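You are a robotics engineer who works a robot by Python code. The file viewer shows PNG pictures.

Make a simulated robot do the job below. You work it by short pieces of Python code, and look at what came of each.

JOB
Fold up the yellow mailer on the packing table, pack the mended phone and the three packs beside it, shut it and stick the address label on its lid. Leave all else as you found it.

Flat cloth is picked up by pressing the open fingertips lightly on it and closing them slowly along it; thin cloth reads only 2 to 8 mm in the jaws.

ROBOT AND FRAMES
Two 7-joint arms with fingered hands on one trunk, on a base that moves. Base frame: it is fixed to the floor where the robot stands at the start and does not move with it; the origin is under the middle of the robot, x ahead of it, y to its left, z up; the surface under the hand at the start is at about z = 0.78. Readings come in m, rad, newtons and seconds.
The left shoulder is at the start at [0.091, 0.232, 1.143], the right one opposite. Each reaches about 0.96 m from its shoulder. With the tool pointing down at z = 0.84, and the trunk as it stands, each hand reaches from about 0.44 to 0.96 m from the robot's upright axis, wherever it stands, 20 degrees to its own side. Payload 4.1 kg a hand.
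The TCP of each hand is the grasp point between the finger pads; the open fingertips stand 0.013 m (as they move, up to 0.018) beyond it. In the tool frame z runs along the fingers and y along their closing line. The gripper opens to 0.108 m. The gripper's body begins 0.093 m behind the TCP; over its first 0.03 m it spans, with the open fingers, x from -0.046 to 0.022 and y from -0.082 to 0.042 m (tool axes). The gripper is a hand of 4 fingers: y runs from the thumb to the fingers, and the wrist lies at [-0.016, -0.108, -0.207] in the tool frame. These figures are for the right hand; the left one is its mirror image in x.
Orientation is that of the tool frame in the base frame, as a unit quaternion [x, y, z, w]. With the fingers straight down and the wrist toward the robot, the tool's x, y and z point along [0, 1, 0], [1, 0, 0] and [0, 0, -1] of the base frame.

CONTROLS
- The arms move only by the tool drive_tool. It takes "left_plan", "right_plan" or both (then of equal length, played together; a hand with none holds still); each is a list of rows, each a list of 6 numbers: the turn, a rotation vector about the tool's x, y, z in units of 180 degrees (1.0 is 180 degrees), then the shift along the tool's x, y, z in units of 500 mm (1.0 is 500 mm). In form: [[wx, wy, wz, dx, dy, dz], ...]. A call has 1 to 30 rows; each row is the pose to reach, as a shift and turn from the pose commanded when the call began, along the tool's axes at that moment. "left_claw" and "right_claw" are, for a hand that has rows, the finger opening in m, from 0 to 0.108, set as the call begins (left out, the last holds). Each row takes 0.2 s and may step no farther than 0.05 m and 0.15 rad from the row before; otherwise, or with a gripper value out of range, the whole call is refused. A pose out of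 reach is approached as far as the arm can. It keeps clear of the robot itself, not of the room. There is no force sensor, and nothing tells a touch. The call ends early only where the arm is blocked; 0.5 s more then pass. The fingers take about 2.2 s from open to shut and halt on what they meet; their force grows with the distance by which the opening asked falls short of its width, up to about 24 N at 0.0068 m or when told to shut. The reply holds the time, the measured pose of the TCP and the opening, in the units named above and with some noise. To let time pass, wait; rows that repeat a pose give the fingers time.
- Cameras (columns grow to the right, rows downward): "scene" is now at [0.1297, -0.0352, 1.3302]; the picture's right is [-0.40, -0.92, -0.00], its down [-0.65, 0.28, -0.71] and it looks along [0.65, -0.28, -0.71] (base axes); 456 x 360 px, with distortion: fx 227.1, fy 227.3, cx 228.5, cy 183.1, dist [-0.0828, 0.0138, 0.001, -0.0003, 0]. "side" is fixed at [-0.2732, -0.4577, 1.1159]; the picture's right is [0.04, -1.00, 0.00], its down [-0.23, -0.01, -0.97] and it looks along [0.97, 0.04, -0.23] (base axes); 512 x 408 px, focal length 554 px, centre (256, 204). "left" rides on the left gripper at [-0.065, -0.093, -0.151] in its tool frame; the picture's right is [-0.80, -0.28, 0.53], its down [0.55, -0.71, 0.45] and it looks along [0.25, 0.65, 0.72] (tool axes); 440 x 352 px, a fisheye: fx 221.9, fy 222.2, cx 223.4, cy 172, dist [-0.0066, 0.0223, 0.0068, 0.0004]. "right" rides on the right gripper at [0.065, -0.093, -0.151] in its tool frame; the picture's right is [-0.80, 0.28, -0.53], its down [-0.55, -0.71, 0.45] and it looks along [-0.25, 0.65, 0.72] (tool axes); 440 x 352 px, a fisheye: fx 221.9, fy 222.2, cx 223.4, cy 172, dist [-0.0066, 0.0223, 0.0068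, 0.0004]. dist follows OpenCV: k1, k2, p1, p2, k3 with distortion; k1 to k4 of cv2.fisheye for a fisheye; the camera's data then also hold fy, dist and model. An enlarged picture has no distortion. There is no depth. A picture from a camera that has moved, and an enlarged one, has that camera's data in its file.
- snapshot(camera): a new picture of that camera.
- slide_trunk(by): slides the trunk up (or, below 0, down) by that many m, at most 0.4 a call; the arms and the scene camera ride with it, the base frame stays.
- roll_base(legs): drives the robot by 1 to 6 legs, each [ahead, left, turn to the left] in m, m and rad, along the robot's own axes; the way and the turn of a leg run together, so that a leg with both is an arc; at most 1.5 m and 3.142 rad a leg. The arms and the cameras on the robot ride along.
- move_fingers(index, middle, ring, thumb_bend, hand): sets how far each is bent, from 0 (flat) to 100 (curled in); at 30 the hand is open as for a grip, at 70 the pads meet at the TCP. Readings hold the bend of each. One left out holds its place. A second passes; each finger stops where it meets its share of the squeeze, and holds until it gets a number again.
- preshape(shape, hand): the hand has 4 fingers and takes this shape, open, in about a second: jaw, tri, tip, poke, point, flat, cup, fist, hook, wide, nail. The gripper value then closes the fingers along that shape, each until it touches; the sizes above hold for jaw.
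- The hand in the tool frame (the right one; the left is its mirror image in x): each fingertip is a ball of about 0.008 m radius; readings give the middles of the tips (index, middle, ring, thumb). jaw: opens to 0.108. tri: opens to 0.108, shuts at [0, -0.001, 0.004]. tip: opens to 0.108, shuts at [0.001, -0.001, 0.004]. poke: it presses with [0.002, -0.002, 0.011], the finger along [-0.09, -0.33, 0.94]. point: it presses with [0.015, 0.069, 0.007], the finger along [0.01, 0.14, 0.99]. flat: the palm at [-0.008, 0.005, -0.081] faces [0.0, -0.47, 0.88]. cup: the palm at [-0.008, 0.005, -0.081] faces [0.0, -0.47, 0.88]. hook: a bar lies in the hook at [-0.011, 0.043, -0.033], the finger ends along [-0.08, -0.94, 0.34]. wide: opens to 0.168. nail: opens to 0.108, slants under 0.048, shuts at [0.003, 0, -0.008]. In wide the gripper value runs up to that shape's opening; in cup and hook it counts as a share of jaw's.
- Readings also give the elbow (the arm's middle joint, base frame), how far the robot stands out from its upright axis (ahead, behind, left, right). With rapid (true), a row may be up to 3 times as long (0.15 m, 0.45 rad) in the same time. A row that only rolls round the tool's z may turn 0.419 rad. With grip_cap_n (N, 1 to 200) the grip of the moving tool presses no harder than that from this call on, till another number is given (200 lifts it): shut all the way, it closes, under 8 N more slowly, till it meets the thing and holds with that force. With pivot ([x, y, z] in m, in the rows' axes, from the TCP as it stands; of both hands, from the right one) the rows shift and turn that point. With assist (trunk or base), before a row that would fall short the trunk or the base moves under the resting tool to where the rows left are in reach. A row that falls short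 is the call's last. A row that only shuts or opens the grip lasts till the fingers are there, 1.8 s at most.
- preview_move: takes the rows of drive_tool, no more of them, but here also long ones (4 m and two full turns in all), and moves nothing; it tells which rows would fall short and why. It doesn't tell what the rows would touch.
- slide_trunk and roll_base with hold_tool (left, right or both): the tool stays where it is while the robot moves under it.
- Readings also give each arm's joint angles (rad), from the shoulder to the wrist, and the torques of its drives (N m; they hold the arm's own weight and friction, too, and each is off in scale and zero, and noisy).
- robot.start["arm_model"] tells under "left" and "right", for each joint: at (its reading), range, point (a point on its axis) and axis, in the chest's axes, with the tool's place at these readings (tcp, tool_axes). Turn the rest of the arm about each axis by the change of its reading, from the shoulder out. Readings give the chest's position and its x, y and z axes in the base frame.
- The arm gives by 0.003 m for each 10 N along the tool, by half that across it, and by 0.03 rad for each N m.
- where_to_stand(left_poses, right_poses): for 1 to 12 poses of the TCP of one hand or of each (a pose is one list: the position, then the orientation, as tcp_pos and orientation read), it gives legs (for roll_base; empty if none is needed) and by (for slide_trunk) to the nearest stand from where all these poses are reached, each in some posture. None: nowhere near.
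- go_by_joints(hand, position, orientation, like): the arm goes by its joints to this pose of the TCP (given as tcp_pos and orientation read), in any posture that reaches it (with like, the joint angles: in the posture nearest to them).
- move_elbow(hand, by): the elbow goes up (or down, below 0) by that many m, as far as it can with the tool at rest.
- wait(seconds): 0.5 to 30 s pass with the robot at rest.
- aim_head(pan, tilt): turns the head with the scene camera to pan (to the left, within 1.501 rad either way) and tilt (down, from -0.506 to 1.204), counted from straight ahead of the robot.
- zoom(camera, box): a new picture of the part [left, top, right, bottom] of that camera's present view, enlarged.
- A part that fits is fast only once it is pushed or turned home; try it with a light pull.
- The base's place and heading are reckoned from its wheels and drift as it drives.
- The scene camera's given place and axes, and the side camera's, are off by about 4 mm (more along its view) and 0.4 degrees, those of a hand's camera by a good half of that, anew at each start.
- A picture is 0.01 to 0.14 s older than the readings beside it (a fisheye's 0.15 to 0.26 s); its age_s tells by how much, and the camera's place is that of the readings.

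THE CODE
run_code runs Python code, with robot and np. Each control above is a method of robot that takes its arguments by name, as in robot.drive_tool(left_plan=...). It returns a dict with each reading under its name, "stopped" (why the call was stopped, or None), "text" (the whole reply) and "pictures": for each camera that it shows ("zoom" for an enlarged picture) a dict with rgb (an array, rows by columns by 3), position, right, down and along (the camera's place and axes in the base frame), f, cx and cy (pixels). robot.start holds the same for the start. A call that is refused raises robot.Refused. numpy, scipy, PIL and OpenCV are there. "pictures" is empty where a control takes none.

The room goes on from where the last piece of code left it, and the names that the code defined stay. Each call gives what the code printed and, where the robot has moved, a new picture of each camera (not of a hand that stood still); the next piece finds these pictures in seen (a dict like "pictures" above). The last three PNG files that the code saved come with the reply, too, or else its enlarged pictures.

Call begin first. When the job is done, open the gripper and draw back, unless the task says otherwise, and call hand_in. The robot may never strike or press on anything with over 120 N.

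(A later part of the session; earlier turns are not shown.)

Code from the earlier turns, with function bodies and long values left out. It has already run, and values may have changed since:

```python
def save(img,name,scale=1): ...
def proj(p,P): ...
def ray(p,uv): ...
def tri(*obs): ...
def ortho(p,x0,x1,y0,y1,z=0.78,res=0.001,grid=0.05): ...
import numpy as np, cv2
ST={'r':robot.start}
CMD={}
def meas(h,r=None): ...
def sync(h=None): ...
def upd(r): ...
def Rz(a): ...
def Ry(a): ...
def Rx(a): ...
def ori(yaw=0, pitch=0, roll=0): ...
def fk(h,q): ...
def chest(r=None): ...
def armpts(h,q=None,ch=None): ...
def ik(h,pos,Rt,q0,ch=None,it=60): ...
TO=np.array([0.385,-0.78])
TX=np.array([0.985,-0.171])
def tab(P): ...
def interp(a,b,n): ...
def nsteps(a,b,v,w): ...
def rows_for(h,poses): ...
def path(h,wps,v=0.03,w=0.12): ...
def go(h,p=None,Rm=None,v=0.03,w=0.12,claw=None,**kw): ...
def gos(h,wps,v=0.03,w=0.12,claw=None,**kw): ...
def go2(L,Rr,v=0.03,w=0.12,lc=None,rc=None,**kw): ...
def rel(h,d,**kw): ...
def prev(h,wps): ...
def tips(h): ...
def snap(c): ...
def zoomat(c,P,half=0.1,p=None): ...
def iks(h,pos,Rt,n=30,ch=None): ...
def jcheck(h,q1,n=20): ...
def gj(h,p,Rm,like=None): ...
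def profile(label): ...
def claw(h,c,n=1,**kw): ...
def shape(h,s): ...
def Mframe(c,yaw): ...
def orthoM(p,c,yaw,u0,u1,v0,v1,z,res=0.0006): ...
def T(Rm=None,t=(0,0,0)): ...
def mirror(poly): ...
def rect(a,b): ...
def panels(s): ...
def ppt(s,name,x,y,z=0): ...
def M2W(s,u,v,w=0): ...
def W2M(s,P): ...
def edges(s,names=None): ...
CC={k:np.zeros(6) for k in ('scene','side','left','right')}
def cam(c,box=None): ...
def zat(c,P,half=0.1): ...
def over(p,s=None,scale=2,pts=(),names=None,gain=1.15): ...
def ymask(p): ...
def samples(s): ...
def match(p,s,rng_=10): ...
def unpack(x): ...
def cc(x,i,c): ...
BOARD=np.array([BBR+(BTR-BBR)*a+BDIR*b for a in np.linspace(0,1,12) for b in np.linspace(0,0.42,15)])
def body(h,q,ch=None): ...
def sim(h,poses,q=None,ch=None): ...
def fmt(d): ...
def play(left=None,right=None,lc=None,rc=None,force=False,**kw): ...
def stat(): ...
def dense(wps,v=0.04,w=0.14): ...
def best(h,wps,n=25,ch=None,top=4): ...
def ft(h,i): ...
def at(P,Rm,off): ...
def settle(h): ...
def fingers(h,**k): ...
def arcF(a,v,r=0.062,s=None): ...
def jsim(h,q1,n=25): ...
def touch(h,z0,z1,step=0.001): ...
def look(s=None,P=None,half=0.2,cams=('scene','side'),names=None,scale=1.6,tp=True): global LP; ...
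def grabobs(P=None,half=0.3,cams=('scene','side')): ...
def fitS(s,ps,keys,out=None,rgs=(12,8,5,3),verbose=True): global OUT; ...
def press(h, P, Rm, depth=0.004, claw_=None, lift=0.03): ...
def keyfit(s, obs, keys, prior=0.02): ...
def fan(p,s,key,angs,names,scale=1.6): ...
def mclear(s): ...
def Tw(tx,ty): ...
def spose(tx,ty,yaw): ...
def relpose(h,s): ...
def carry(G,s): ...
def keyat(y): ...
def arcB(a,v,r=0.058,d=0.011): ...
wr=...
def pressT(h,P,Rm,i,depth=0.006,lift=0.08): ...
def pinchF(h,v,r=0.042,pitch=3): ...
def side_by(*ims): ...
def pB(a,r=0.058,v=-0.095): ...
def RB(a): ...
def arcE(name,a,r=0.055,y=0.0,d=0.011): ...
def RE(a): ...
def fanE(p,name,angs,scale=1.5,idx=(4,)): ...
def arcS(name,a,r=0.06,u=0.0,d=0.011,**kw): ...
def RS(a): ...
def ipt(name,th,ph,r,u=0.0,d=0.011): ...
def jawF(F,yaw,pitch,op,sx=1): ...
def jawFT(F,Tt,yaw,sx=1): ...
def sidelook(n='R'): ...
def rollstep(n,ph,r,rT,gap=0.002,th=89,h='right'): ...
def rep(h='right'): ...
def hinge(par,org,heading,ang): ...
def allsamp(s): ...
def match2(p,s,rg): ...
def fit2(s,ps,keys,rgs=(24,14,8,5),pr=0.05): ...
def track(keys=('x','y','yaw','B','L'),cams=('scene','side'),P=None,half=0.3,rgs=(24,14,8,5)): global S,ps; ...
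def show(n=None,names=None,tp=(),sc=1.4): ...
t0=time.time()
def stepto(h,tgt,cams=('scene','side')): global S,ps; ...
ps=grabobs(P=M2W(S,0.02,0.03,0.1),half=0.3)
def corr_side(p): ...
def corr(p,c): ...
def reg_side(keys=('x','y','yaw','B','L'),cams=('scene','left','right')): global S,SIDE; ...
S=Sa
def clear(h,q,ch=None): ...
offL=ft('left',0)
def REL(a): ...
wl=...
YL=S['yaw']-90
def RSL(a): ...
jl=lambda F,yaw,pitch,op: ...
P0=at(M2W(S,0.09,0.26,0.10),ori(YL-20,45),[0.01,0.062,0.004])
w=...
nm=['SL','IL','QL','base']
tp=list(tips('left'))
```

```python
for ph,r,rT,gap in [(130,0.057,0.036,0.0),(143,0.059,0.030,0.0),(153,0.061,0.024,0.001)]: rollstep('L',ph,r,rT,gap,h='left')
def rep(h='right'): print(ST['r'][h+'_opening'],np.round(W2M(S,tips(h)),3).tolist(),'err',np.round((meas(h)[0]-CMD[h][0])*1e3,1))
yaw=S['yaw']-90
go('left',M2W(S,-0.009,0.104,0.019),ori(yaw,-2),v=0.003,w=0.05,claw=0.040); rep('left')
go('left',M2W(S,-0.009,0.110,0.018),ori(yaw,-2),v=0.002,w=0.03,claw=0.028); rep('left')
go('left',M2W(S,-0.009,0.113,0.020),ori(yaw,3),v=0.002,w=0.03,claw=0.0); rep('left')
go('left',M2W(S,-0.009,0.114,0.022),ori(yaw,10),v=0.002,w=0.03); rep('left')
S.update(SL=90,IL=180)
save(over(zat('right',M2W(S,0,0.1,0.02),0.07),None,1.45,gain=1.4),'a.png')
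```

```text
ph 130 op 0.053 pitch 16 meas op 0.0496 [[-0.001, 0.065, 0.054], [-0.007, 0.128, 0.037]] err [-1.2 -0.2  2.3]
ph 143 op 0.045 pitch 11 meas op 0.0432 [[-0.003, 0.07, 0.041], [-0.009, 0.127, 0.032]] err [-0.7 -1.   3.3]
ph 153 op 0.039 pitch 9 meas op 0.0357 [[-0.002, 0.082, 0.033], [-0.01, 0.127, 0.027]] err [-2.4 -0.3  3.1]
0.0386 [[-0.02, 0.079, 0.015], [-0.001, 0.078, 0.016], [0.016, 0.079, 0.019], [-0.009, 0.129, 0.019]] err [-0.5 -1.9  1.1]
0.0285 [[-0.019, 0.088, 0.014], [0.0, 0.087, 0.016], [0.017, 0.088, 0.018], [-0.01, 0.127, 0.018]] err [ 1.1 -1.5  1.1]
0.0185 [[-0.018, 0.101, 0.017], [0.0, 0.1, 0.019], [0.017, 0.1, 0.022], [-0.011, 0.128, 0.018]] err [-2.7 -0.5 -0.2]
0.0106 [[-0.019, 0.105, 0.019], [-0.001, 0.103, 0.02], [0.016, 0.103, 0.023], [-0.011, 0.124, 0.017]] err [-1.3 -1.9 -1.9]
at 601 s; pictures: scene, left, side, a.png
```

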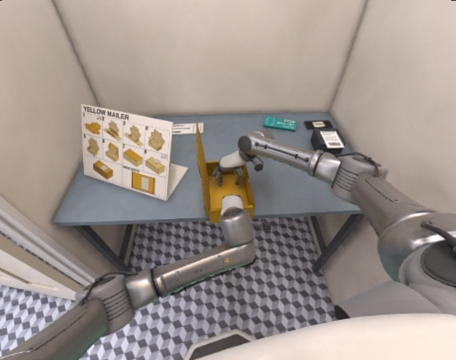

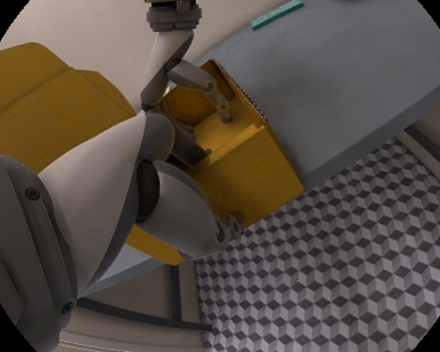

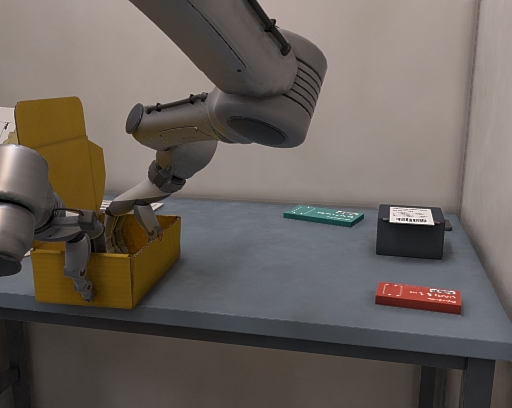

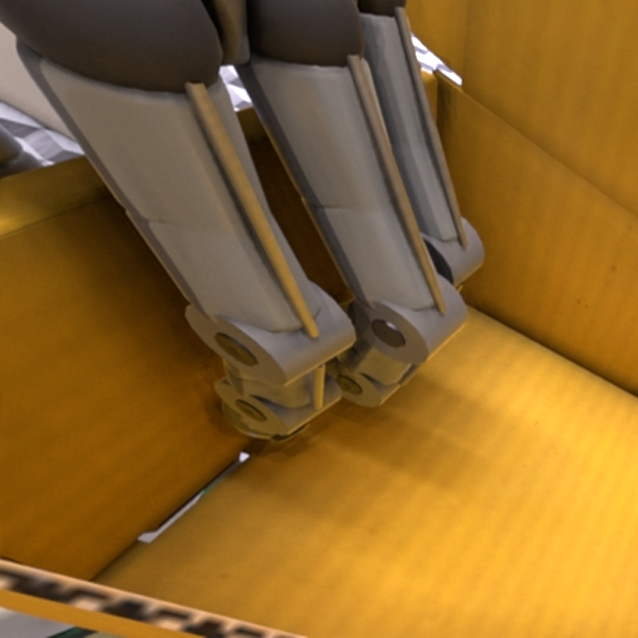

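```python
go('left',M2W(S,-0.009,0.114,0.018),ori(yaw,3),v=0.002,w=0.04); claw('left',0.055,3); rep('left')
gos('left',[(M2W(S,-0.009,0.114,0.11),ori(yaw,3))],v=0.02)
S.update(SL=90,IL=180,FL=90,BL=90)
i1=over(zat('right',M2W(S,0,0.1,0.03),0.08),None,1.45,gain=1.4)
rel('right',[0,0,0.02],v=0.01); rel('right',[0,0,0.09]); go('right',M2W(S,-0.2,-0.05,0.16),ori(YL+50))
track(('x','y','yaw','B','L','F','DR','DL'),('scene','side','right'),rgs=(12,6))
save(side_by(i1,over(ps[0],S,1.6)),'a.png')
```

```text
0.0548 [[-0.02, 0.079, 0.016], [-0.002, 0.079, 0.016], [0.016, 0.078, 0.021], [-0.009, 0.149, 0.014]] err [-0.2 -2.5  0.6]
[90, 134, 132] med px 0.58 {'x': 0.59, 'y': -0.1898, 'yaw': 83.5, 'B': 87.4, 'L': -2.8, 'F': 88.1, 'DR': -3.6, 'DL': 3.0} tab [0.101 0.616]
at 611 s; pictures: scene, right, left, side, a.png
```

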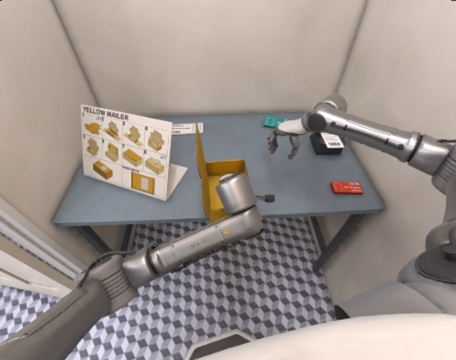

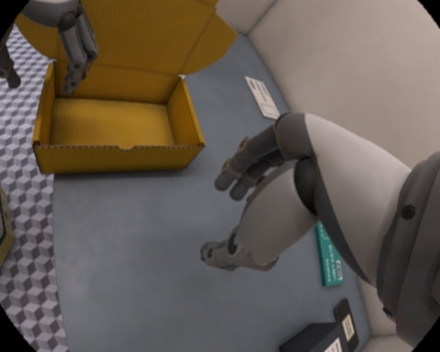

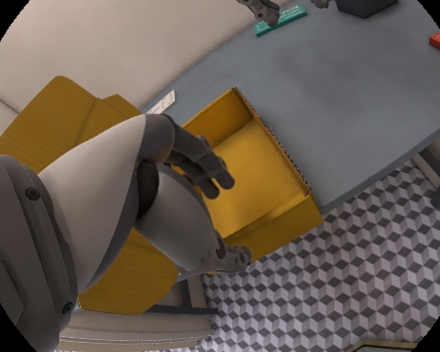

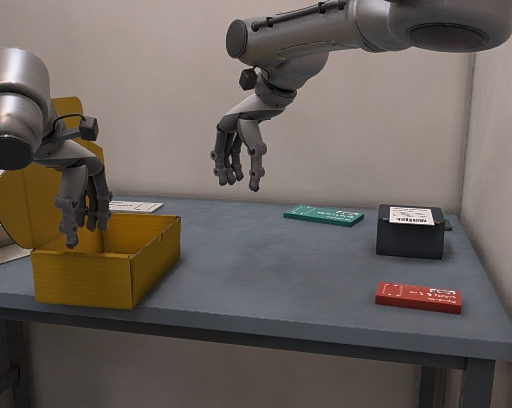

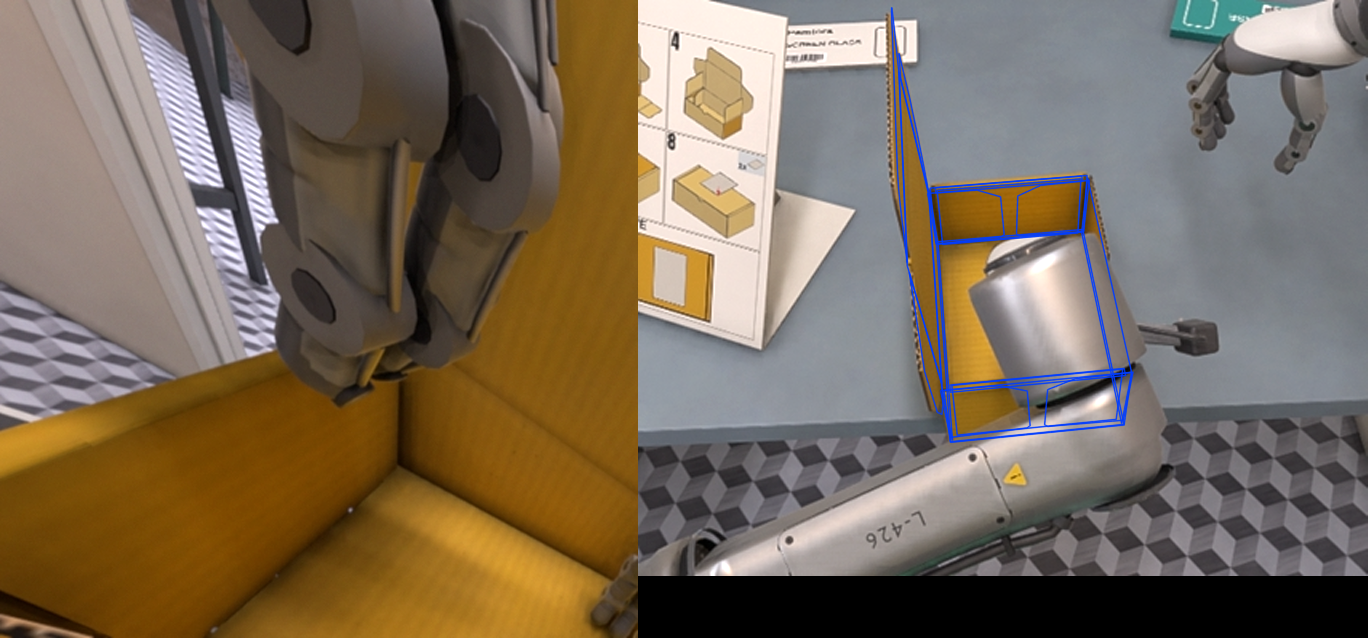

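```python
gos('left',[(M2W(S,0.0,0.28,0.12),ori(YL-5,3)),([0.36,0.05,0.88],ori(-10))])
Pg=ppt(S,'F',0.040,-0.03,-0.0015); Rg=ori(S['yaw'],1)
G0=np.linalg.inv(panels(S)['base'][0])@T(Rg,Pg)
KEY=[(0.14,0.59,65),(0.165,0.56,42),(0.185,0.535,18),(0.20,0.53,0),(0.20,0.53,-10)]
print(fmt(sim('right',path('right',[(Pg+[0,0,0.08],Rg),(Pg,Rg)]+[carry(G0,spose(*k)) for k in KEY]))),[mclear(spose(*k))['board'] for k in KEY])
go('right',Pg+[0,0,0.08],Rg,claw=0.05); settle('right'); go('right',Pg,Rg,v=0.015); rep(); claw('right',0.0,3,grip_cap_n=22); rep()
t=np.array(ST['r']['right_fingertips']); print('gap',t[0,1]-t[3,1])
if t[0,1]-t[3,1]>0.011:
    for k in KEY:
        if stepto('right',spose(*k),cams=('scene','side'))>18: break
stat(); show()
```

```text
err 0.000 lim 0.700 wall 0.089 board 0.219 table 0.102 q [ 0.42  0.54 -0.67  1.68  0.12 -1.31  1.05] [0.131, 0.117, 0.084, 0.068, 0.081]
0.0495 [[-0.046, 0.039, 0.035], [-0.045, 0.021, 0.035], [-0.046, 0.004, 0.038], [-0.112, 0.028, 0.035]] err [-1.5 -2.3 -0.5]
0.0 [[-0.075, 0.038, 0.033], [-0.075, 0.021, 0.035], [-0.073, 0.005, 0.039], [-0.089, 0.033, 0.036]] err [-1.7 -2.2 -0.1]
gap 0.014
[134, 172] med px 0.41 {'x': 0.6179, 'y': -0.2242, 'yaw': 69.0} tab [0.134 0.587]
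    hand-mailer -4.0 board 0.129
[145, 174] med px 0.54 {'x': 0.6463, 'y': -0.2594, 'yaw': 39.9} tab [0.168 0.557]
    hand-mailer -1.9 board 0.112
[139, 164] med px 0.65 {'x': 0.66, 'y': -0.2905, 'yaw': 13.6} tab [0.187 0.529]
    hand-mailer 2.5 board 0.083
[124, 84] med px 0.61 {'x': 0.6735, 'y': -0.2936, 'yaw': -0.3} tab [0.201 0.528]
    hand-mailer 2.8 board 0.07
[161, 74] med px 0.77 {'x': 0.6739, 'y': -0.2883, 'yaw': -8.0} tab [0.2   0.534]
    hand-mailer 0.8 board 0.073
left [0.3589 0.0504 0.8789] err [-1.1  0.4 -1.1] rot [0.  0.  0.2] jaw 0.0548 q [ 0.42  0.61 -1.18  2.34  0.01 -1.59  1.17] elb [0.14 0.39 0.99] clr [0.26 0.26 0.21]
right [ 0.6035 -0.2477  0.823 ] err [-0.7 -1.3  0.4] rot [ 0.1  0.2 -0.1] jaw 0.0 q [ 0.41  0.53 -0.64  1.7   0.13 -1.29  0.99] elb [ 0.21 -0.44  0.98] clr [0.24 0.22 0.1 ]
at 634 s; pictures: scene, right, left, side, a.png
```

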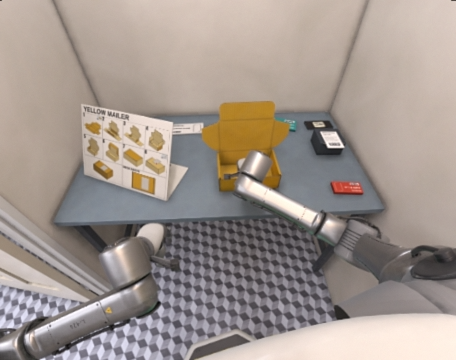

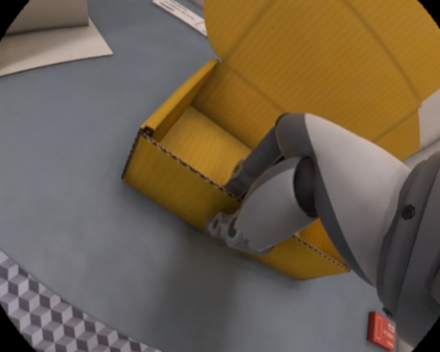

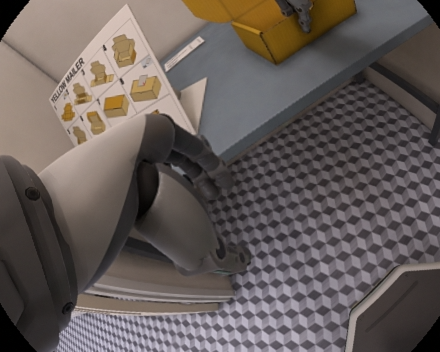

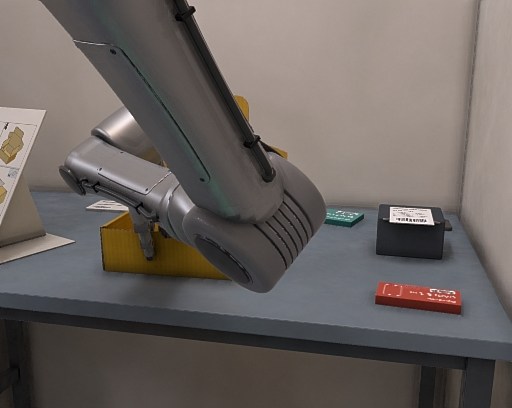

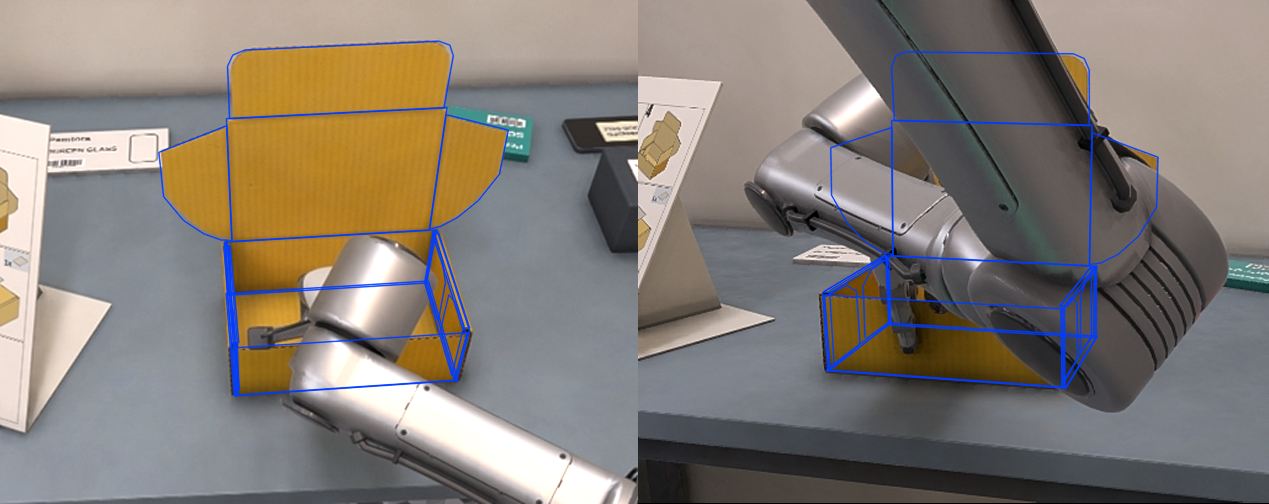

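```python
claw('right',0.05,3); rel('right',[0,0,0.08],v=0.02)
go('right',[0.50,-0.36,0.98],ori(70,0)); go('right',[0.50,-0.36,1.0],ori(110,30))
p=cam('right'); im=over(p,None,2)
bx,by,bh=ST['r']['robot x, y, heading']; Rb=Rz(np.degrees(bh))
for d in (0.0,0.1,0.2,0.3):
    L=np.array([[d,0,z] for z in np.linspace(0,1.3,27)])@Rb.T+[bx,by,0]; uv=(proj(p,L)*2).astype(np.int32); cv2.polylines(im,[uv],False,(255,0,0),1); cv2.putText(im,'%.1f'%d,tuple(map(int,uv[15])),0,0.5,(255,255,0),1)
save(im,'a.png'); print(ST['r']['stands out'],ST['r']['chest position'],ST['r']['trunk travel left (down, up)'])
```

```text
[0.67, 0.289, 0.494, 0.613] [-0.0679, -0.0536, 1.285] [-0.79, 0.15]
at 642 s; pictures: scene, right, side, a.png
```

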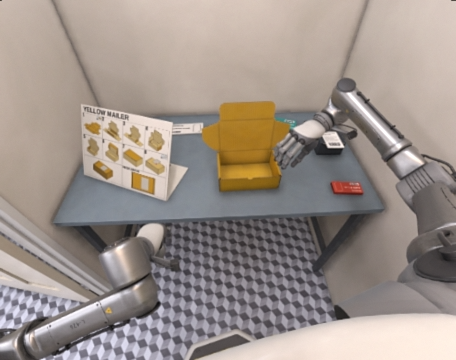

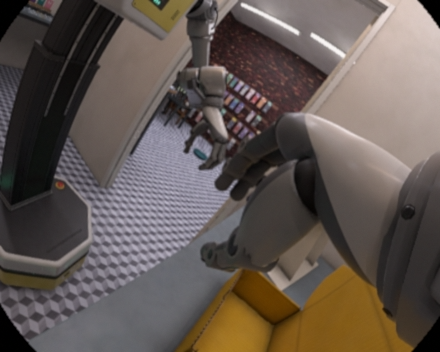

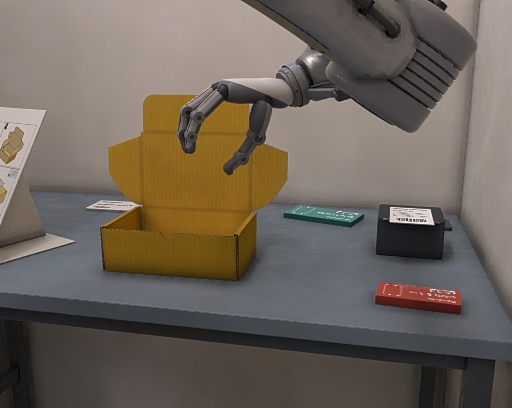

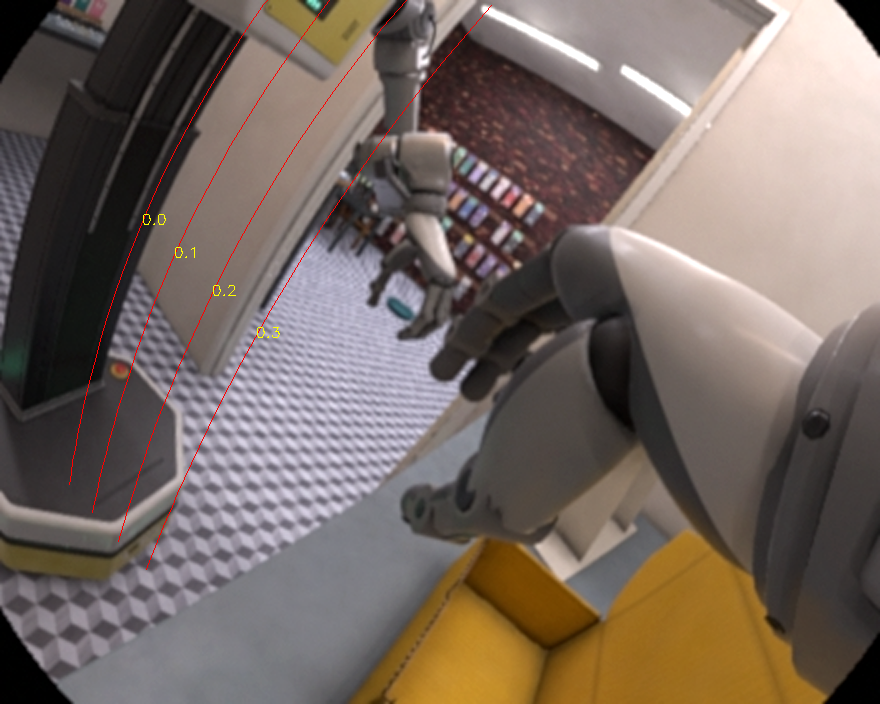

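```python
go('right',[0.45,-0.40,1.0],ori(20,0))
track(('x','y','yaw','B','L'),('scene','side'),rgs=(14,8,5))
def boxcloud(s): 
    P=[]
    for k,(M,poly) in panels(s).items():
        if k in ('L','T','DL','DR','F','SL','SR'):
            pl=np.array(poly); lo,hi=pl.min(0),pl.max(0)
            for x in np.linspace(lo[0],hi[0],5):
                for y in np.linspace(lo[1],hi[1],7): P.append((M@[x,y,0,1])[:3])
    return np.array(P)
DISP=np.array([np.r_[Tw(a,b),0.875] for a in np.linspace(0.30,0.47,6) for b in np.linspace(0.06,0.19,5)])
BOARD0=BOARD.copy(); BOARD=np.vstack([BOARD0,boxcloud(S),DISP])
r=upd(robot.roll_base(legs=[[0.0,0.0,np.radians(-9.85)-ST['r']['robot x, y, heading'][2]]],hold_tool='both')); sync(); stat()
upd(robot.slide_trunk(by=0.13)); sync()
bx,by,bh=ST['r']['robot x, y, heading']; print(bx,by,np.degrees(bh),tab([bx,by]))
def TW(tx,ty,z): return np.r_[Tw(tx,ty),z]
t0=tab([bx,by])[0]; dx=-0.19-t0
wl=[(TW(t0+0.60,0.80,1.17),ori(-10))]; wr=[(TW(t0+0.60,0.27,1.10),ori(-20))]
print(fmt(sim('left',path('left',wl)))); print(fmt(sim('right',path('right',wr))))
chF=(chest()[0]+np.r_[TX*dx,0],chest()[1]); chL=(chF[0]-[0,0,0.18],chF[1])
_=best('left',[(TW(0.41,0.80,1.0),ori(-10)),(TW(0.555,0.80,0.95),ori(-10)),(TW(0.555,0.80,0.795),ori(-10))][1:],ch=chL,top=3)
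_=best('right',[(TW(0.50,0.27,0.97),ori(-20)),(TW(0.57,0.31,0.795),ori(-35)),(TW(0.575,0.125,0.95),ori(-6)),(TW(0.575,0.125,0.795),ori(-6))],ch=chL,top=3)
```

```text
Traceback (most recent call last):
  File "code91", line 1, in <module>
    go('right',[0.45,-0.40,1.0],ori(20,0))
    ~~^^^^^^^^^^^^^^^^^^^^^^^^^^^^^^^^^^^^
RuntimeError: guard right: err 0.000 lim 0.153 wall -0.004 board 0.388 table 0.277 q [ 0.02  1.42 -0.3   2.36  0.86 -0.96  0.71]
at 642 s; pictures: none, as the robot has not moved
```

```python
stat()
go('right',[0.54,-0.33,0.98],ori(70,0)); upd(robot.move_elbow(hand='right',by=1.03-ST['r']['right_elbow'][2])); sync('right')
go('right',[0.54,-0.40,0.96],ori(20,0)); stat()
track(('x','y','yaw','B','L'),('scene','right'),rgs=(14,8,5))
def boxcloud(s): 
    P=[]
    for k,(M,poly) in panels(s).items():
        if k in ('L','T','DL','DR','F','SL','SR'):
            pl=np.array(poly); lo,hi=pl.min(0),pl.max(0)
            for x in np.linspace(lo[0],hi[0],5):
                for y in np.linspace(lo[1],hi[1],7): P.append((M@[x,y,0,1])[:3])
    return np.array(P)
def TW(tx,ty,z): return np.r_[Tw(tx,ty),z]
DISP=np.array([TW(a,b,0.875) for a in np.linspace(0.30,0.47,6) for b in np.linspace(0.06,0.19,5)])
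BOARD0=BOARD.copy(); BOARD=np.vstack([BOARD0,boxcloud(S),DISP])
r=upd(robot.roll_base(legs=[[0.0,0.0,float(np.radians(-9.85)-ST['r']['robot x, y, heading'][2])]],hold_tool='both')); sync(); stat()
upd(robot.slide_trunk(by=0.13)); sync()
bx,by,bh=ST['r']['robot x, y, heading']; print(bx,by,np.degrees(bh),tab([bx,by]))
t0=tab([bx,by])[0]; dx=-0.19-t0
wl=[(TW(t0+0.62,0.80,1.17),ori(-10))]; wr=[(TW(t0+0.64,0.27,1.10),ori(-20))]
print(fmt(sim('left',path('left',wl)))); print(fmt(sim('right',path('right',wr))))
chF=(chest()[0]+np.r_[TX*dx,0],chest()[1]); chL=(chF[0]-[0,0,0.18],chF[1])
_=best('left',[(TW(0.555,0.80,0.95),ori(-10)),(TW(0.555,0.80,0.795),ori(-10))],ch=chL,top=3)
_=best('right',[(TW(0.50,0.27,0.97),ori(-20)),(TW(0.57,0.31,0.795),ori(-35)),(TW(0.575,0.125,0.95),ori(-6)),(TW(0.575,0.125,0.795),ori(-6))],ch=chL,top=3)
```

```text
left [0.3586 0.05   0.8779] err [-1.4  0.  -2.1] rot [ 0.1 -0.1  0.2] jaw 0.0548 q [ 0.42  0.61 -1.19  2.34  0.01 -1.59  1.17] elb [0.14 0.39 0.99] clr [0.26 0.27 0.21]
right [ 0.5013 -0.3623  0.9995] err [ 1.3 -2.3 -0.5] rot [ 0.3 -0.1  0.1] jaw 0.0507 q [ 0.57  0.98 -0.25  1.37  2.24 -1.78 -1.42] elb [ 0.24 -0.56  1.13] clr [0.12 0.39 0.28]
left [0.3584 0.0482 0.8784] err [-1.6 -1.8 -1.6] rot [0.  0.  0.2] jaw 0.0548 q [ 0.42  0.61 -1.18  2.34  0.01 -1.6   1.17] elb [0.13 0.39 0.99] clr [0.26 0.27 0.21]
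right [ 0.5388 -0.4001  0.962 ] err [-1.2 -0.1  2. ] rot [-0.   0.2 -0.2] jaw 0.0507 q [ 0.24  0.6   0.06  2.06  0.69 -1.58  0.07] elb [ 0.15 -0.49  0.99] clr [0.18 0.38 0.24]
[192, 182] med px 0.45 {'x': 0.6739, 'y': -0.2885, 'yaw': -8.4, 'B': 85.8, 'L': 0.1} tab [0.201 0.534]
left [0.3594 0.0478 0.8782] err [0. 0. 0.] rot [0. 0. 0.] jaw 0.0548 q [ 0.23  0.82 -1.09  2.47 -0.08 -1.6   1.31] elb [0.18 0.4  1.01] clr [0.21 0.26 0.21]
right [ 0.5375 -0.4013  0.9616] err [0. 0. 0.] rot [0. 0. 0.] jaw 0.0507 q [ 0.5   0.46 -0.22  1.88  0.64 -1.53  0.05] elb [ 0.14 -0.48  1.  ] clr [0.18 0.15 0.24]
-0.0711 -0.0542 -10.255944532841735 [-0.5734  0.6369]
err 0.000 lim 0.053 wall 0.128 board 0.230 table 0.326 q [ 0.78  0.74 -0.77  2.15  0.56 -1.7   1.14]
err 0.000 lim 0.368 wall 0.174 board 0.188 table 0.372 q [ 0.4   0.47 -0.08  1.91  0.28 -1.64  0.46]
left q0 [ 1.38  0.86 -1.4   1.37 -2.07  0.98 -2.15] elb [0.8  0.22 1.25] err 0.000 lim 0.612 wall 0.100 board 0.027 table 0.074 q [ 1.19  0.7  -1.46  1.18 -2.25  0.78 -2.08]
left q0 [ 1.44  0.89 -1.69  1.72  0.84 -0.95  1.5 ] elb [0.8  0.23 1.26] err 0.000 lim 0.794 wall 0.100 board -0.005 table 0.074 q [ 1.2   0.73 -1.74  1.47  0.58 -0.8   1.6 ]
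left q0 [ 1.32  0.88 -1.52  1.71  0.81 -1.04  1.4 ] elb [0.79 0.24 1.23] err 0.000 lim 0.798 wall 0.100 board -0.024 table 0.074 q [ 1.11  0.72 -1.58  1.46  0.57 -0.86  1.49]
right q0 [ 0.71  1.05 -0.69  1.86  0.72 -1.32  1.  ] elb [ 0.5  -0.69  1.11] err 0.000 lim 0.657 wall 0.036 board 0.036 table 0.074 q [ 0.77  0.88 -0.82  0.98  1.15 -0.7   0.11]
right q0 [ 1.26  1.31 -1.55  1.89  0.83 -0.91  1.39] elb [ 0.52 -0.71  1.27] err 0.000 lim 0.623 wall 0.022 board 0.044 table 0.074 q [ 1.1   1.   -1.66  1.01  1.61 -0.33  0.27]
right q0 [ 0.61  0.87 -0.45  1.83  0.61 -1.47  0.82] elb [ 0.51 -0.66  1.05] err 0.000 lim 0.537 wall 0.049 board 0.017 table 0.074 q [ 0.71  0.79 -0.56  0.96  1.01 -0.81  0.01]
at 653 s; pictures: scene, right, left, side, 920_zoom.png
```

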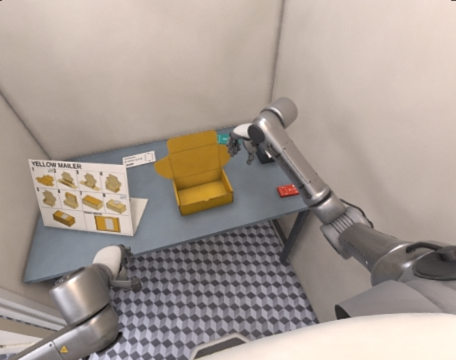

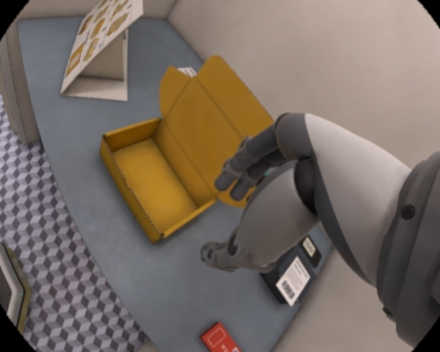

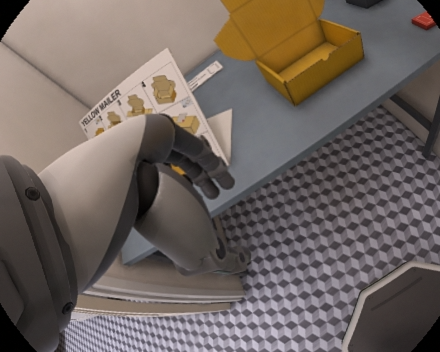

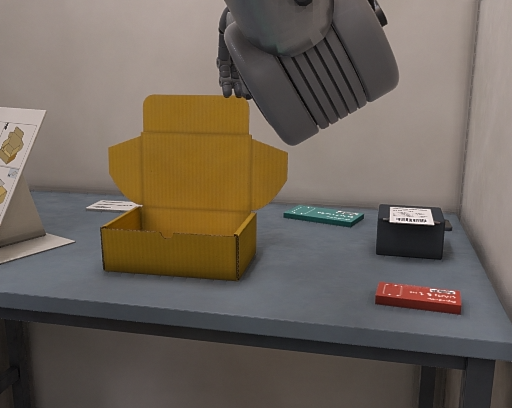

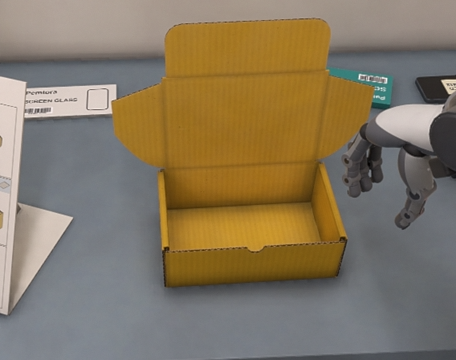

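```python
zz=robot.zoom(camera='scene',box=[110,110,320,210])['pictures']['zoom']; zz=corr(zz,CC['scene'])
for tx0,zc in [(-0.19,1.30),(-0.14,1.33),(-0.14,1.40),(-0.10,1.40)]:
    ch=(np.r_[chest()[0][:2]+TX*(tx0-t0),zc],chest()[1]); print(tx0,zc)
    _=best('left',[(TW(0.555,0.79,0.795),ori(-10)),(TW(0.555,0.79,0.95),ori(-10))],ch=ch,top=2,n=20)
    _=best('right',[(TW(0.575,0.125,0.795),ori(-6)),(TW(0.575,0.125,0.92),ori(-6)),(TW(0.57,0.31,0.92),ori(-35)),(TW(0.57,0.31,0.795),ori(-35))],ch=ch,top=2,n=20)
```

```text
-0.19 1.3
left q0 [ 1.01  0.58 -1.23  1.03 -2.41  0.77 -2.2 ] elb [0.78 0.17 1.15] err 0.000 lim 0.449 wall 0.100 board 0.014 table 0.074 q [ 1.16  0.76 -1.18  1.32 -2.27  1.02 -2.2 ]
left q0 [ 1.06  0.61 -1.66  1.29  0.5  -0.76  1.56] elb [0.78 0.18 1.16] err 0.000 lim 0.884 wall 0.100 board -0.006 table 0.074 q [ 1.28  0.81 -1.62  1.63  0.71 -0.95  1.49]
right q0 [ 0.85  0.79 -1.05  0.72  1.41 -0.51 -0.06] elb [ 0.58 -0.62  1.14] err 0.000 lim 0.686 wall 0.048 board 0.043 table 0.074 q [ 0.79  0.67 -1.14  1.16  0.43 -0.96  1.41]
right q0 [ 0.76  0.54 -0.11  0.61  0.78 -0.8  -0.37] elb [ 0.59 -0.57  1.09] err 0.000 lim 0.572 wall 0.048 board -0.034 table 0.074 q [ 0.59  0.25 -0.23  1.03 -0.06 -1.06  0.78]
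-0.14 1.33
left q0 [ 1.08  0.63 -1.52  1.19 -2.48  0.74 -1.85] elb [0.83 0.17 1.2 ] err 0.000 lim 0.385 wall 0.100 board 0.068 table 0.074 q [ 1.28  0.83 -1.48  1.49 -2.28  0.94 -1.9 ]
left q0 [ 1.3   0.58 -2.23  1.39  0.32 -0.62  2.21] elb [0.86 0.14 1.25] err 0.000 lim 0.287 wall 0.100 board 0.079 table 0.074 q [ 1.63  0.75 -2.28  1.75  0.52 -0.69  2.14]
right q0 [ 0.67  0.87 -0.98  0.98  1.14 -0.47  0.19] elb [ 0.57 -0.66  1.15] err 0.000 lim 0.730 wall 0.026 board 0.044 table 0.074 q [ 0.61  0.66 -0.98  1.28  0.26 -1.02  1.39]
right q0 [ 0.62  0.83 -0.81  0.97  1.08 -0.55  0.11] elb [ 0.56 -0.65  1.13] err 0.000 lim 0.688 wall 0.034 board 0.034 table 0.074 q [ 0.56  0.6  -0.85  1.27  0.21 -1.04  1.29]
-0.14 1.4
left q0 [ 0.96  0.53 -1.83  1.15  0.28 -0.64  1.83] elb [0.81 0.16 1.21] err 0.000 lim 0.740 wall 0.100 board 0.035 table 0.074 q [ 1.2   0.77 -1.82  1.63  0.46 -0.87  1.77]
left q0 [ 0.79  0.5  -1.48  1.14  0.24 -0.72  1.52] elb [0.77 0.17 1.17] err 0.000 lim 0.893 wall 0.100 board -0.004 table 0.074 q [ 0.95  0.74 -1.43  1.62  0.43 -1.02  1.47]
right q0 [ 0.77  0.62 -0.93  0.44  1.62 -0.42 -0.46] elb [ 0.64 -0.59  1.19] err 0.000 lim 0.400 wall 0.048 board 0.040 table 0.074 q [ 0.6   0.54 -1.01  1.01  0.19 -0.84  1.41]
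right q0 [ 0.8   0.63 -1.07  0.42  1.77 -0.4  -0.49] elb [ 0.64 -0.59  1.2 ] err 0.000 lim 0.378 wall 0.045 board 0.044 table 0.074 q [ 0.68  0.6  -1.23  1.03  0.27 -0.8   1.58]
-0.1 1.4
left q0 [ 1.02  0.58 -1.98  1.3   0.19 -0.7   2.05] elb [0.86 0.16 1.23] err 0.000 lim 0.577 wall 0.100 board 0.062 table 0.074 q [ 1.29  0.79 -1.99  1.76  0.38 -0.88  1.98]
left q0 [ 0.76  0.57 -1.52  1.3   0.16 -0.8   1.62] elb [0.8  0.19 1.17] err 0.000 lim 0.756 wall 0.100 board -0.004 table 0.074 q [ 0.93  0.79 -1.46  1.76  0.37 -1.08  1.55]
right q0 [ 0.76  0.86 -1.73  0.73  0.33  0.12  1.5 ] elb [ 0.62 -0.66  1.22] err 0.000 lim 0.658 wall 0.029 board 0.044 table 0.074 q [ 0.91  0.75 -1.83  1.24  0.31 -0.76  2.1 ]
right q0 [ 0.75  0.85 -1.7   0.7   0.22  0.14  1.59] elb [ 0.62 -0.66  1.22] err 0.000 lim 0.587 wall 0.029 board 0.044 table 0.074 q [ 0.97  0.74 -1.95  1.25  0.32 -0.73  2.2 ]
at 653 s; pictures: 925_zoom.png
```

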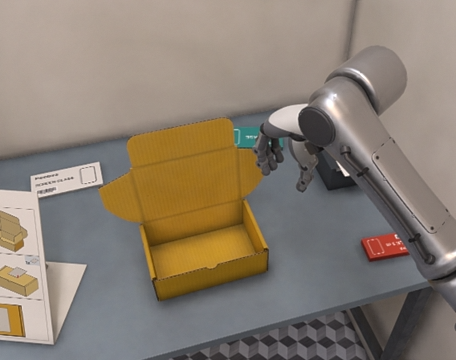

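```python
gos('left',[(TW(t0+0.55,0.80,1.10),ori(-10)),(TW(t0+0.64,0.80,1.17),ori(-10))]); go('right',TW(t0+0.66,0.26,1.08),ori(-20))
upd(robot.move_elbow(hand='left',by=1.42-ST['r']['left_elbow'][2])); sync(); stat()
def drivecheck(d,dz=0.0):
    c,C=chest(); o=[]
    for s in np.linspace(0,1,10):
        ch=(c+np.r_[np.asarray(d)*s,dz*s],C); o.append([clear(h,ST['r'][h+'_joint angles'],ch) for h in ('left','right')])
    return np.round(np.min(o,0),3)
dc=drivecheck(TX*(-0.14-t0)); print(dc)
if dc.min()>0.04:
    r=upd(robot.roll_base(legs=[[float(-0.14-t0),0,0]])); sync(); print(r['robot x, y, heading'],tab(r['robot x, y, heading'])); stat()
    upd(robot.aim_head(pan=0.0,tilt=1.0))
```

```text
left [ 0.5878 -0.0061  1.1704] err [0. 0. 0.] rot [0. 0. 0.] jaw 0.0548 q [ 1.27  1.04 -1.42  2.14  0.74 -1.28  1.56] elb [0.39 0.36 1.42] clr [0.08 0.22 0.45]
right [ 0.5149 -0.5385  1.0797] err [0. 0. 0.] rot [0. 0. 0.] jaw 0.0507 q [ 0.41  0.47 -0.08  1.83  0.27 -1.57  0.44] elb [ 0.11 -0.49  1.12] clr [0.17 0.25 0.36]
[[0.077 0.185 0.452]
 [0.14  0.148 0.255]]
[0.363, -0.1287, -0.174] [-0.133   0.6378]
left [ 1.0249 -0.0808  1.1701] err [0. 0. 0.] rot [0. 0. 0.] jaw 0.0548 q [ 1.27  1.04 -1.42  2.14  0.74 -1.28  1.55] elb [0.82 0.28 1.42] clr [0.08 0.27 0.45]
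right [ 0.9523 -0.6149  1.0797] err [0. 0. 0.] rot [0. 0. 0.] jaw 0.0507 q [ 0.42  0.47 -0.08  1.83  0.27 -1.57  0.44] elb [ 0.55 -0.56  1.12] clr [0.13 0.14 0.26]
at 664 s; pictures: scene, right, left, side
```

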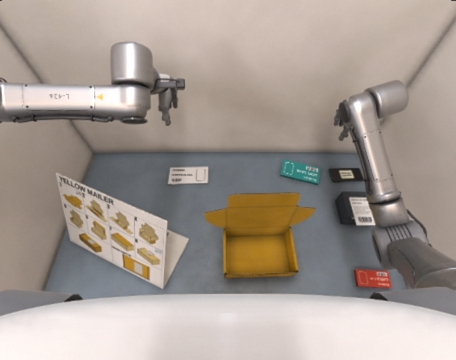

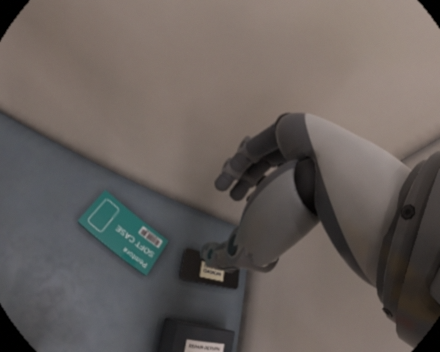

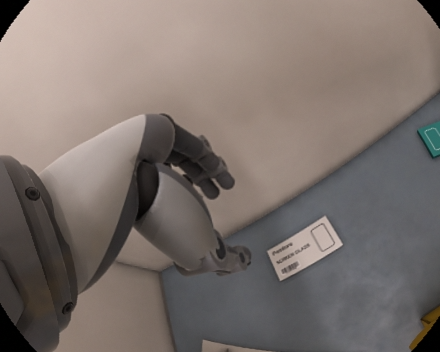

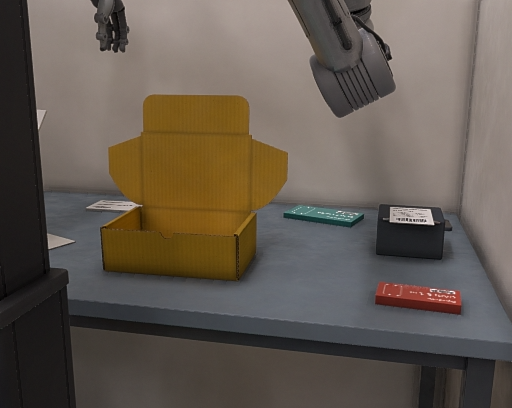

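```python
upd(robot.slide_trunk(by=-0.07)); sync(); stat()
Sold=dict(S); reg_side(('x','y','yaw','B','L'),('scene',))
def orthoT(p,t0_,t1_,y0,y1,z,res=0.0005,grid=0.02):
    im=orthoM(p,TO,-9.85,t0_,t1_,y0,y1,z,res); ov=im.copy()
    for g in np.arange(np.ceil(t0_/grid)*grid,t1_,grid):
        r_=int(round((t1_-g)/res)); cv2.line(ov,(0,r_),(2000,r_),(255,255,255),1); cv2.putText(im,'%.2f'%g,(1,r_-2),0,0.35,(255,0,0),1); cv2.putText(ov,'%.2f'%g,(1,r_-2),0,0.35,(255,0,0),1)
    for g in np.arange(np.ceil(y0/grid)*grid,y1,grid):
        c_=int(round((y1-g)/res)); cv2.line(ov,(c_,0),(c_,2000),(255,255,255),1); cv2.putText(im,'%.2f'%g,(c_+1,10),0,0.35,(255,0,0),1); cv2.putText(ov,'%.2f'%g,(c_+1,10),0,0.35,(255,0,0),1)
    return cv2.addWeighted(im,0.8,ov,0.2,0)
pw=zat('scene',TW(0.555,0.81,0.787),0.15); pwl=zat('left',TW(0.555,0.81,0.787),0.13)
pg=zat('scene',TW(0.57,0.22,0.79),0.25); pgr=zat('right',TW(0.57,0.22,0.79),0.2)
save(side_by(orthoT(pw,0.47,0.65,0.69,0.93,0.787),orthoT(pwl,0.47,0.65,0.69,0.93,0.787)),'a.png')
save(np.vstack([orthoT(pg,0.46,0.68,0.0,0.46,0.795),orthoT(pgr,0.46,0.68,0.0,0.46,0.795)]),'b.png')
```

```text
left [ 1.023  -0.0822  1.1015] err [0. 0. 0.] rot [0. 0. 0.] jaw 0.0548 q [ 1.27  1.04 -1.42  2.14  0.74 -1.28  1.55] elb [0.82 0.28 1.35] clr [0.08 0.21 0.38]
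right [ 0.952  -0.6152  1.0086] err [0. 0. 0.] rot [0. 0. 0.] jaw 0.0507 q [ 0.41  0.46 -0.08  1.83  0.27 -1.57  0.44] elb [ 0.55 -0.57  1.05] clr [0.13 0.1  0.19]
[150] med px 0.50 {'x': 0.6769, 'y': -0.2918, 'yaw': -9.1, 'B': 85.7, 'L': 0.5} tab [0.204 0.531]
[207] med px 0.64 {'x': 0.6717, 'y': -0.2907, 'yaw': -8.5} tab [0.199 0.531]
side shift at box [ 0.0052 -0.0011 -0.536 ]
at 665 s; pictures: scene, right, left, side, a.png, b.png
```

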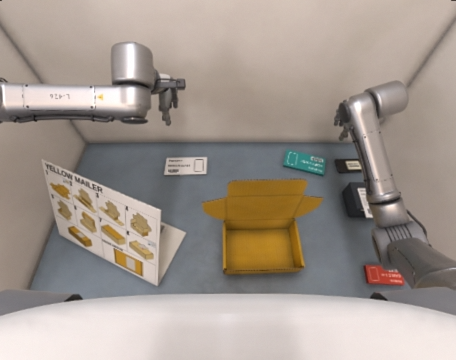

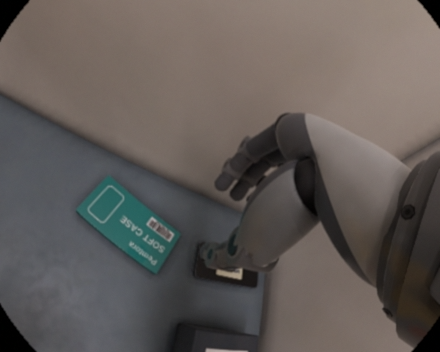

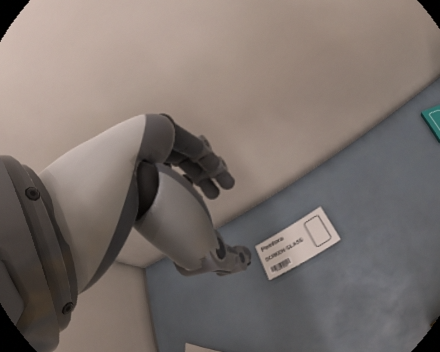

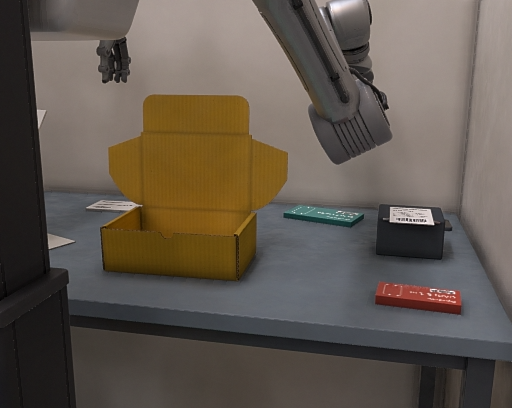

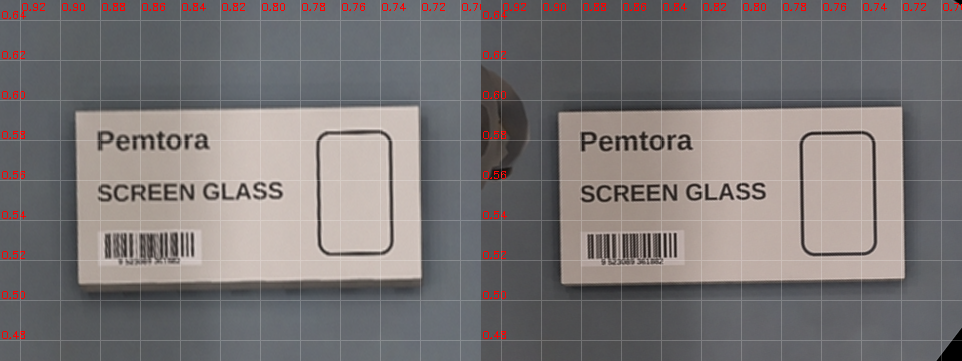

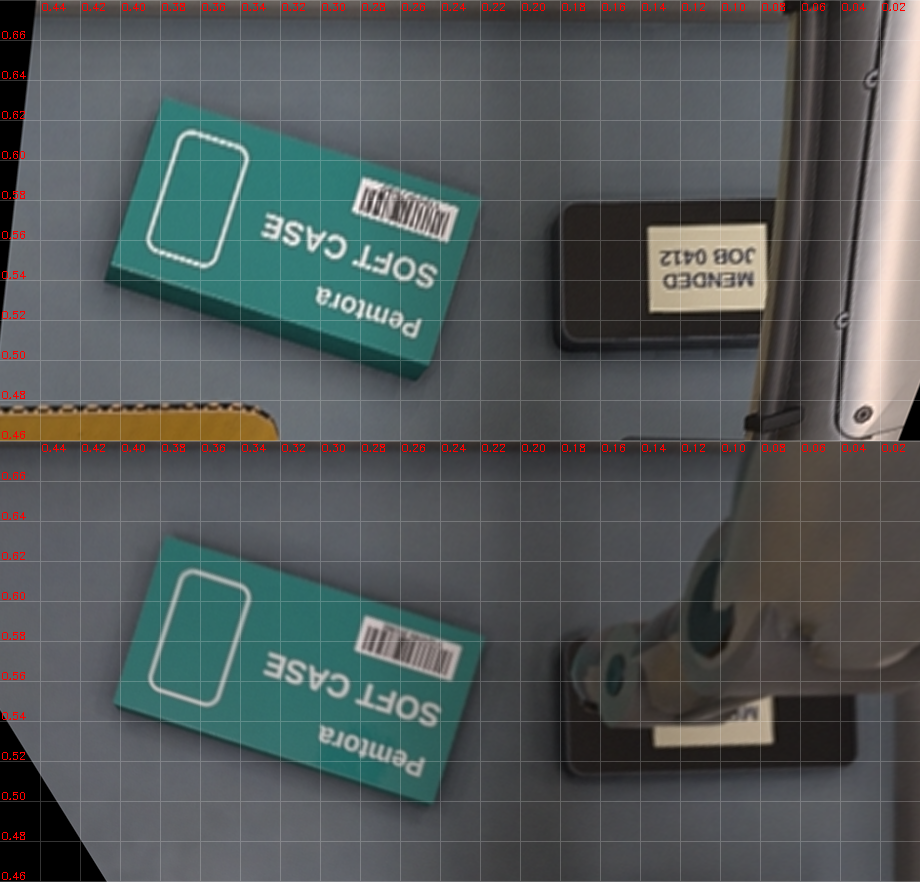

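```python
BOARD=np.vstack([BOARD0,boxcloud(S),DISP])
Rw=ori(-9.85+1.0,-1); Pw=TW(0.552,0.802,0.7935)
print(fmt(sim('left',path('left',[(Pw+[0,0,0.1],Rw),(Pw,Rw)]))))
go('left',Pw+[0,0,0.16],Rw,claw=0.108); stat()
if clear('left',ST['r']['left_joint angles'])[1]<0.10: upd(robot.move_elbow(hand='left',by=0.05)); sync('left'); stat()
print(fmt(sim('left',path('left',[(Pw,Rw)]))))
go('left',Pw+[0,0,0.03],Rw,v=0.02); settle('left'); stat()
print(np.c_[tab(tips('left')),tips('left')[:,2]])
save(over(zat('left',Pw,0.11),None,1.5,tips('left')),'a.png')
```

```text
err 0.000 lim 0.423 wall 0.084 board -0.008 table 0.072 q [ 0.89  0.65 -1.57  1.4   0.32 -0.84  1.61]
left [ 1.066  -0.0846  0.9529] err [ 0.1 -0.2 -0.6] rot [-0.1 -0.2 -0.2] jaw 0.1057 q [ 1.07  0.86 -1.49  1.8   0.53 -1.08  1.53] elb [0.83 0.24 1.26] clr [0.1  0.11 0.23]
right [ 0.9518 -0.615   1.0084] err [-0.2  0.2 -0.2] rot [0. 0. 0.] jaw 0.0507 q [ 0.41  0.46 -0.08  1.83  0.27 -1.56  0.44] elb [ 0.55 -0.56  1.05] clr [0.13 0.1  0.19]
err 0.000 lim 0.773 wall 0.102 board -0.010 table 0.072 q [ 0.88  0.65 -1.55  1.4   0.32 -0.84  1.59]
Traceback (most recent call last):
  File "code96", line 7, in <module>
    go('left',Pw+[0,0,0.03],Rw,v=0.02); settle('left'); stat()
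    ~~^^^^^^^^^^^^^^^^^^^^^^^^^^^^^^^^
RuntimeError: guard left: err 0.000 lim 0.757 wall 0.102 board 0.010 table 0.102 q [ 0.91  0.69 -1.54  1.49  0.35 -0.89  1.58]
at 667 s; pictures: scene, left, side
```

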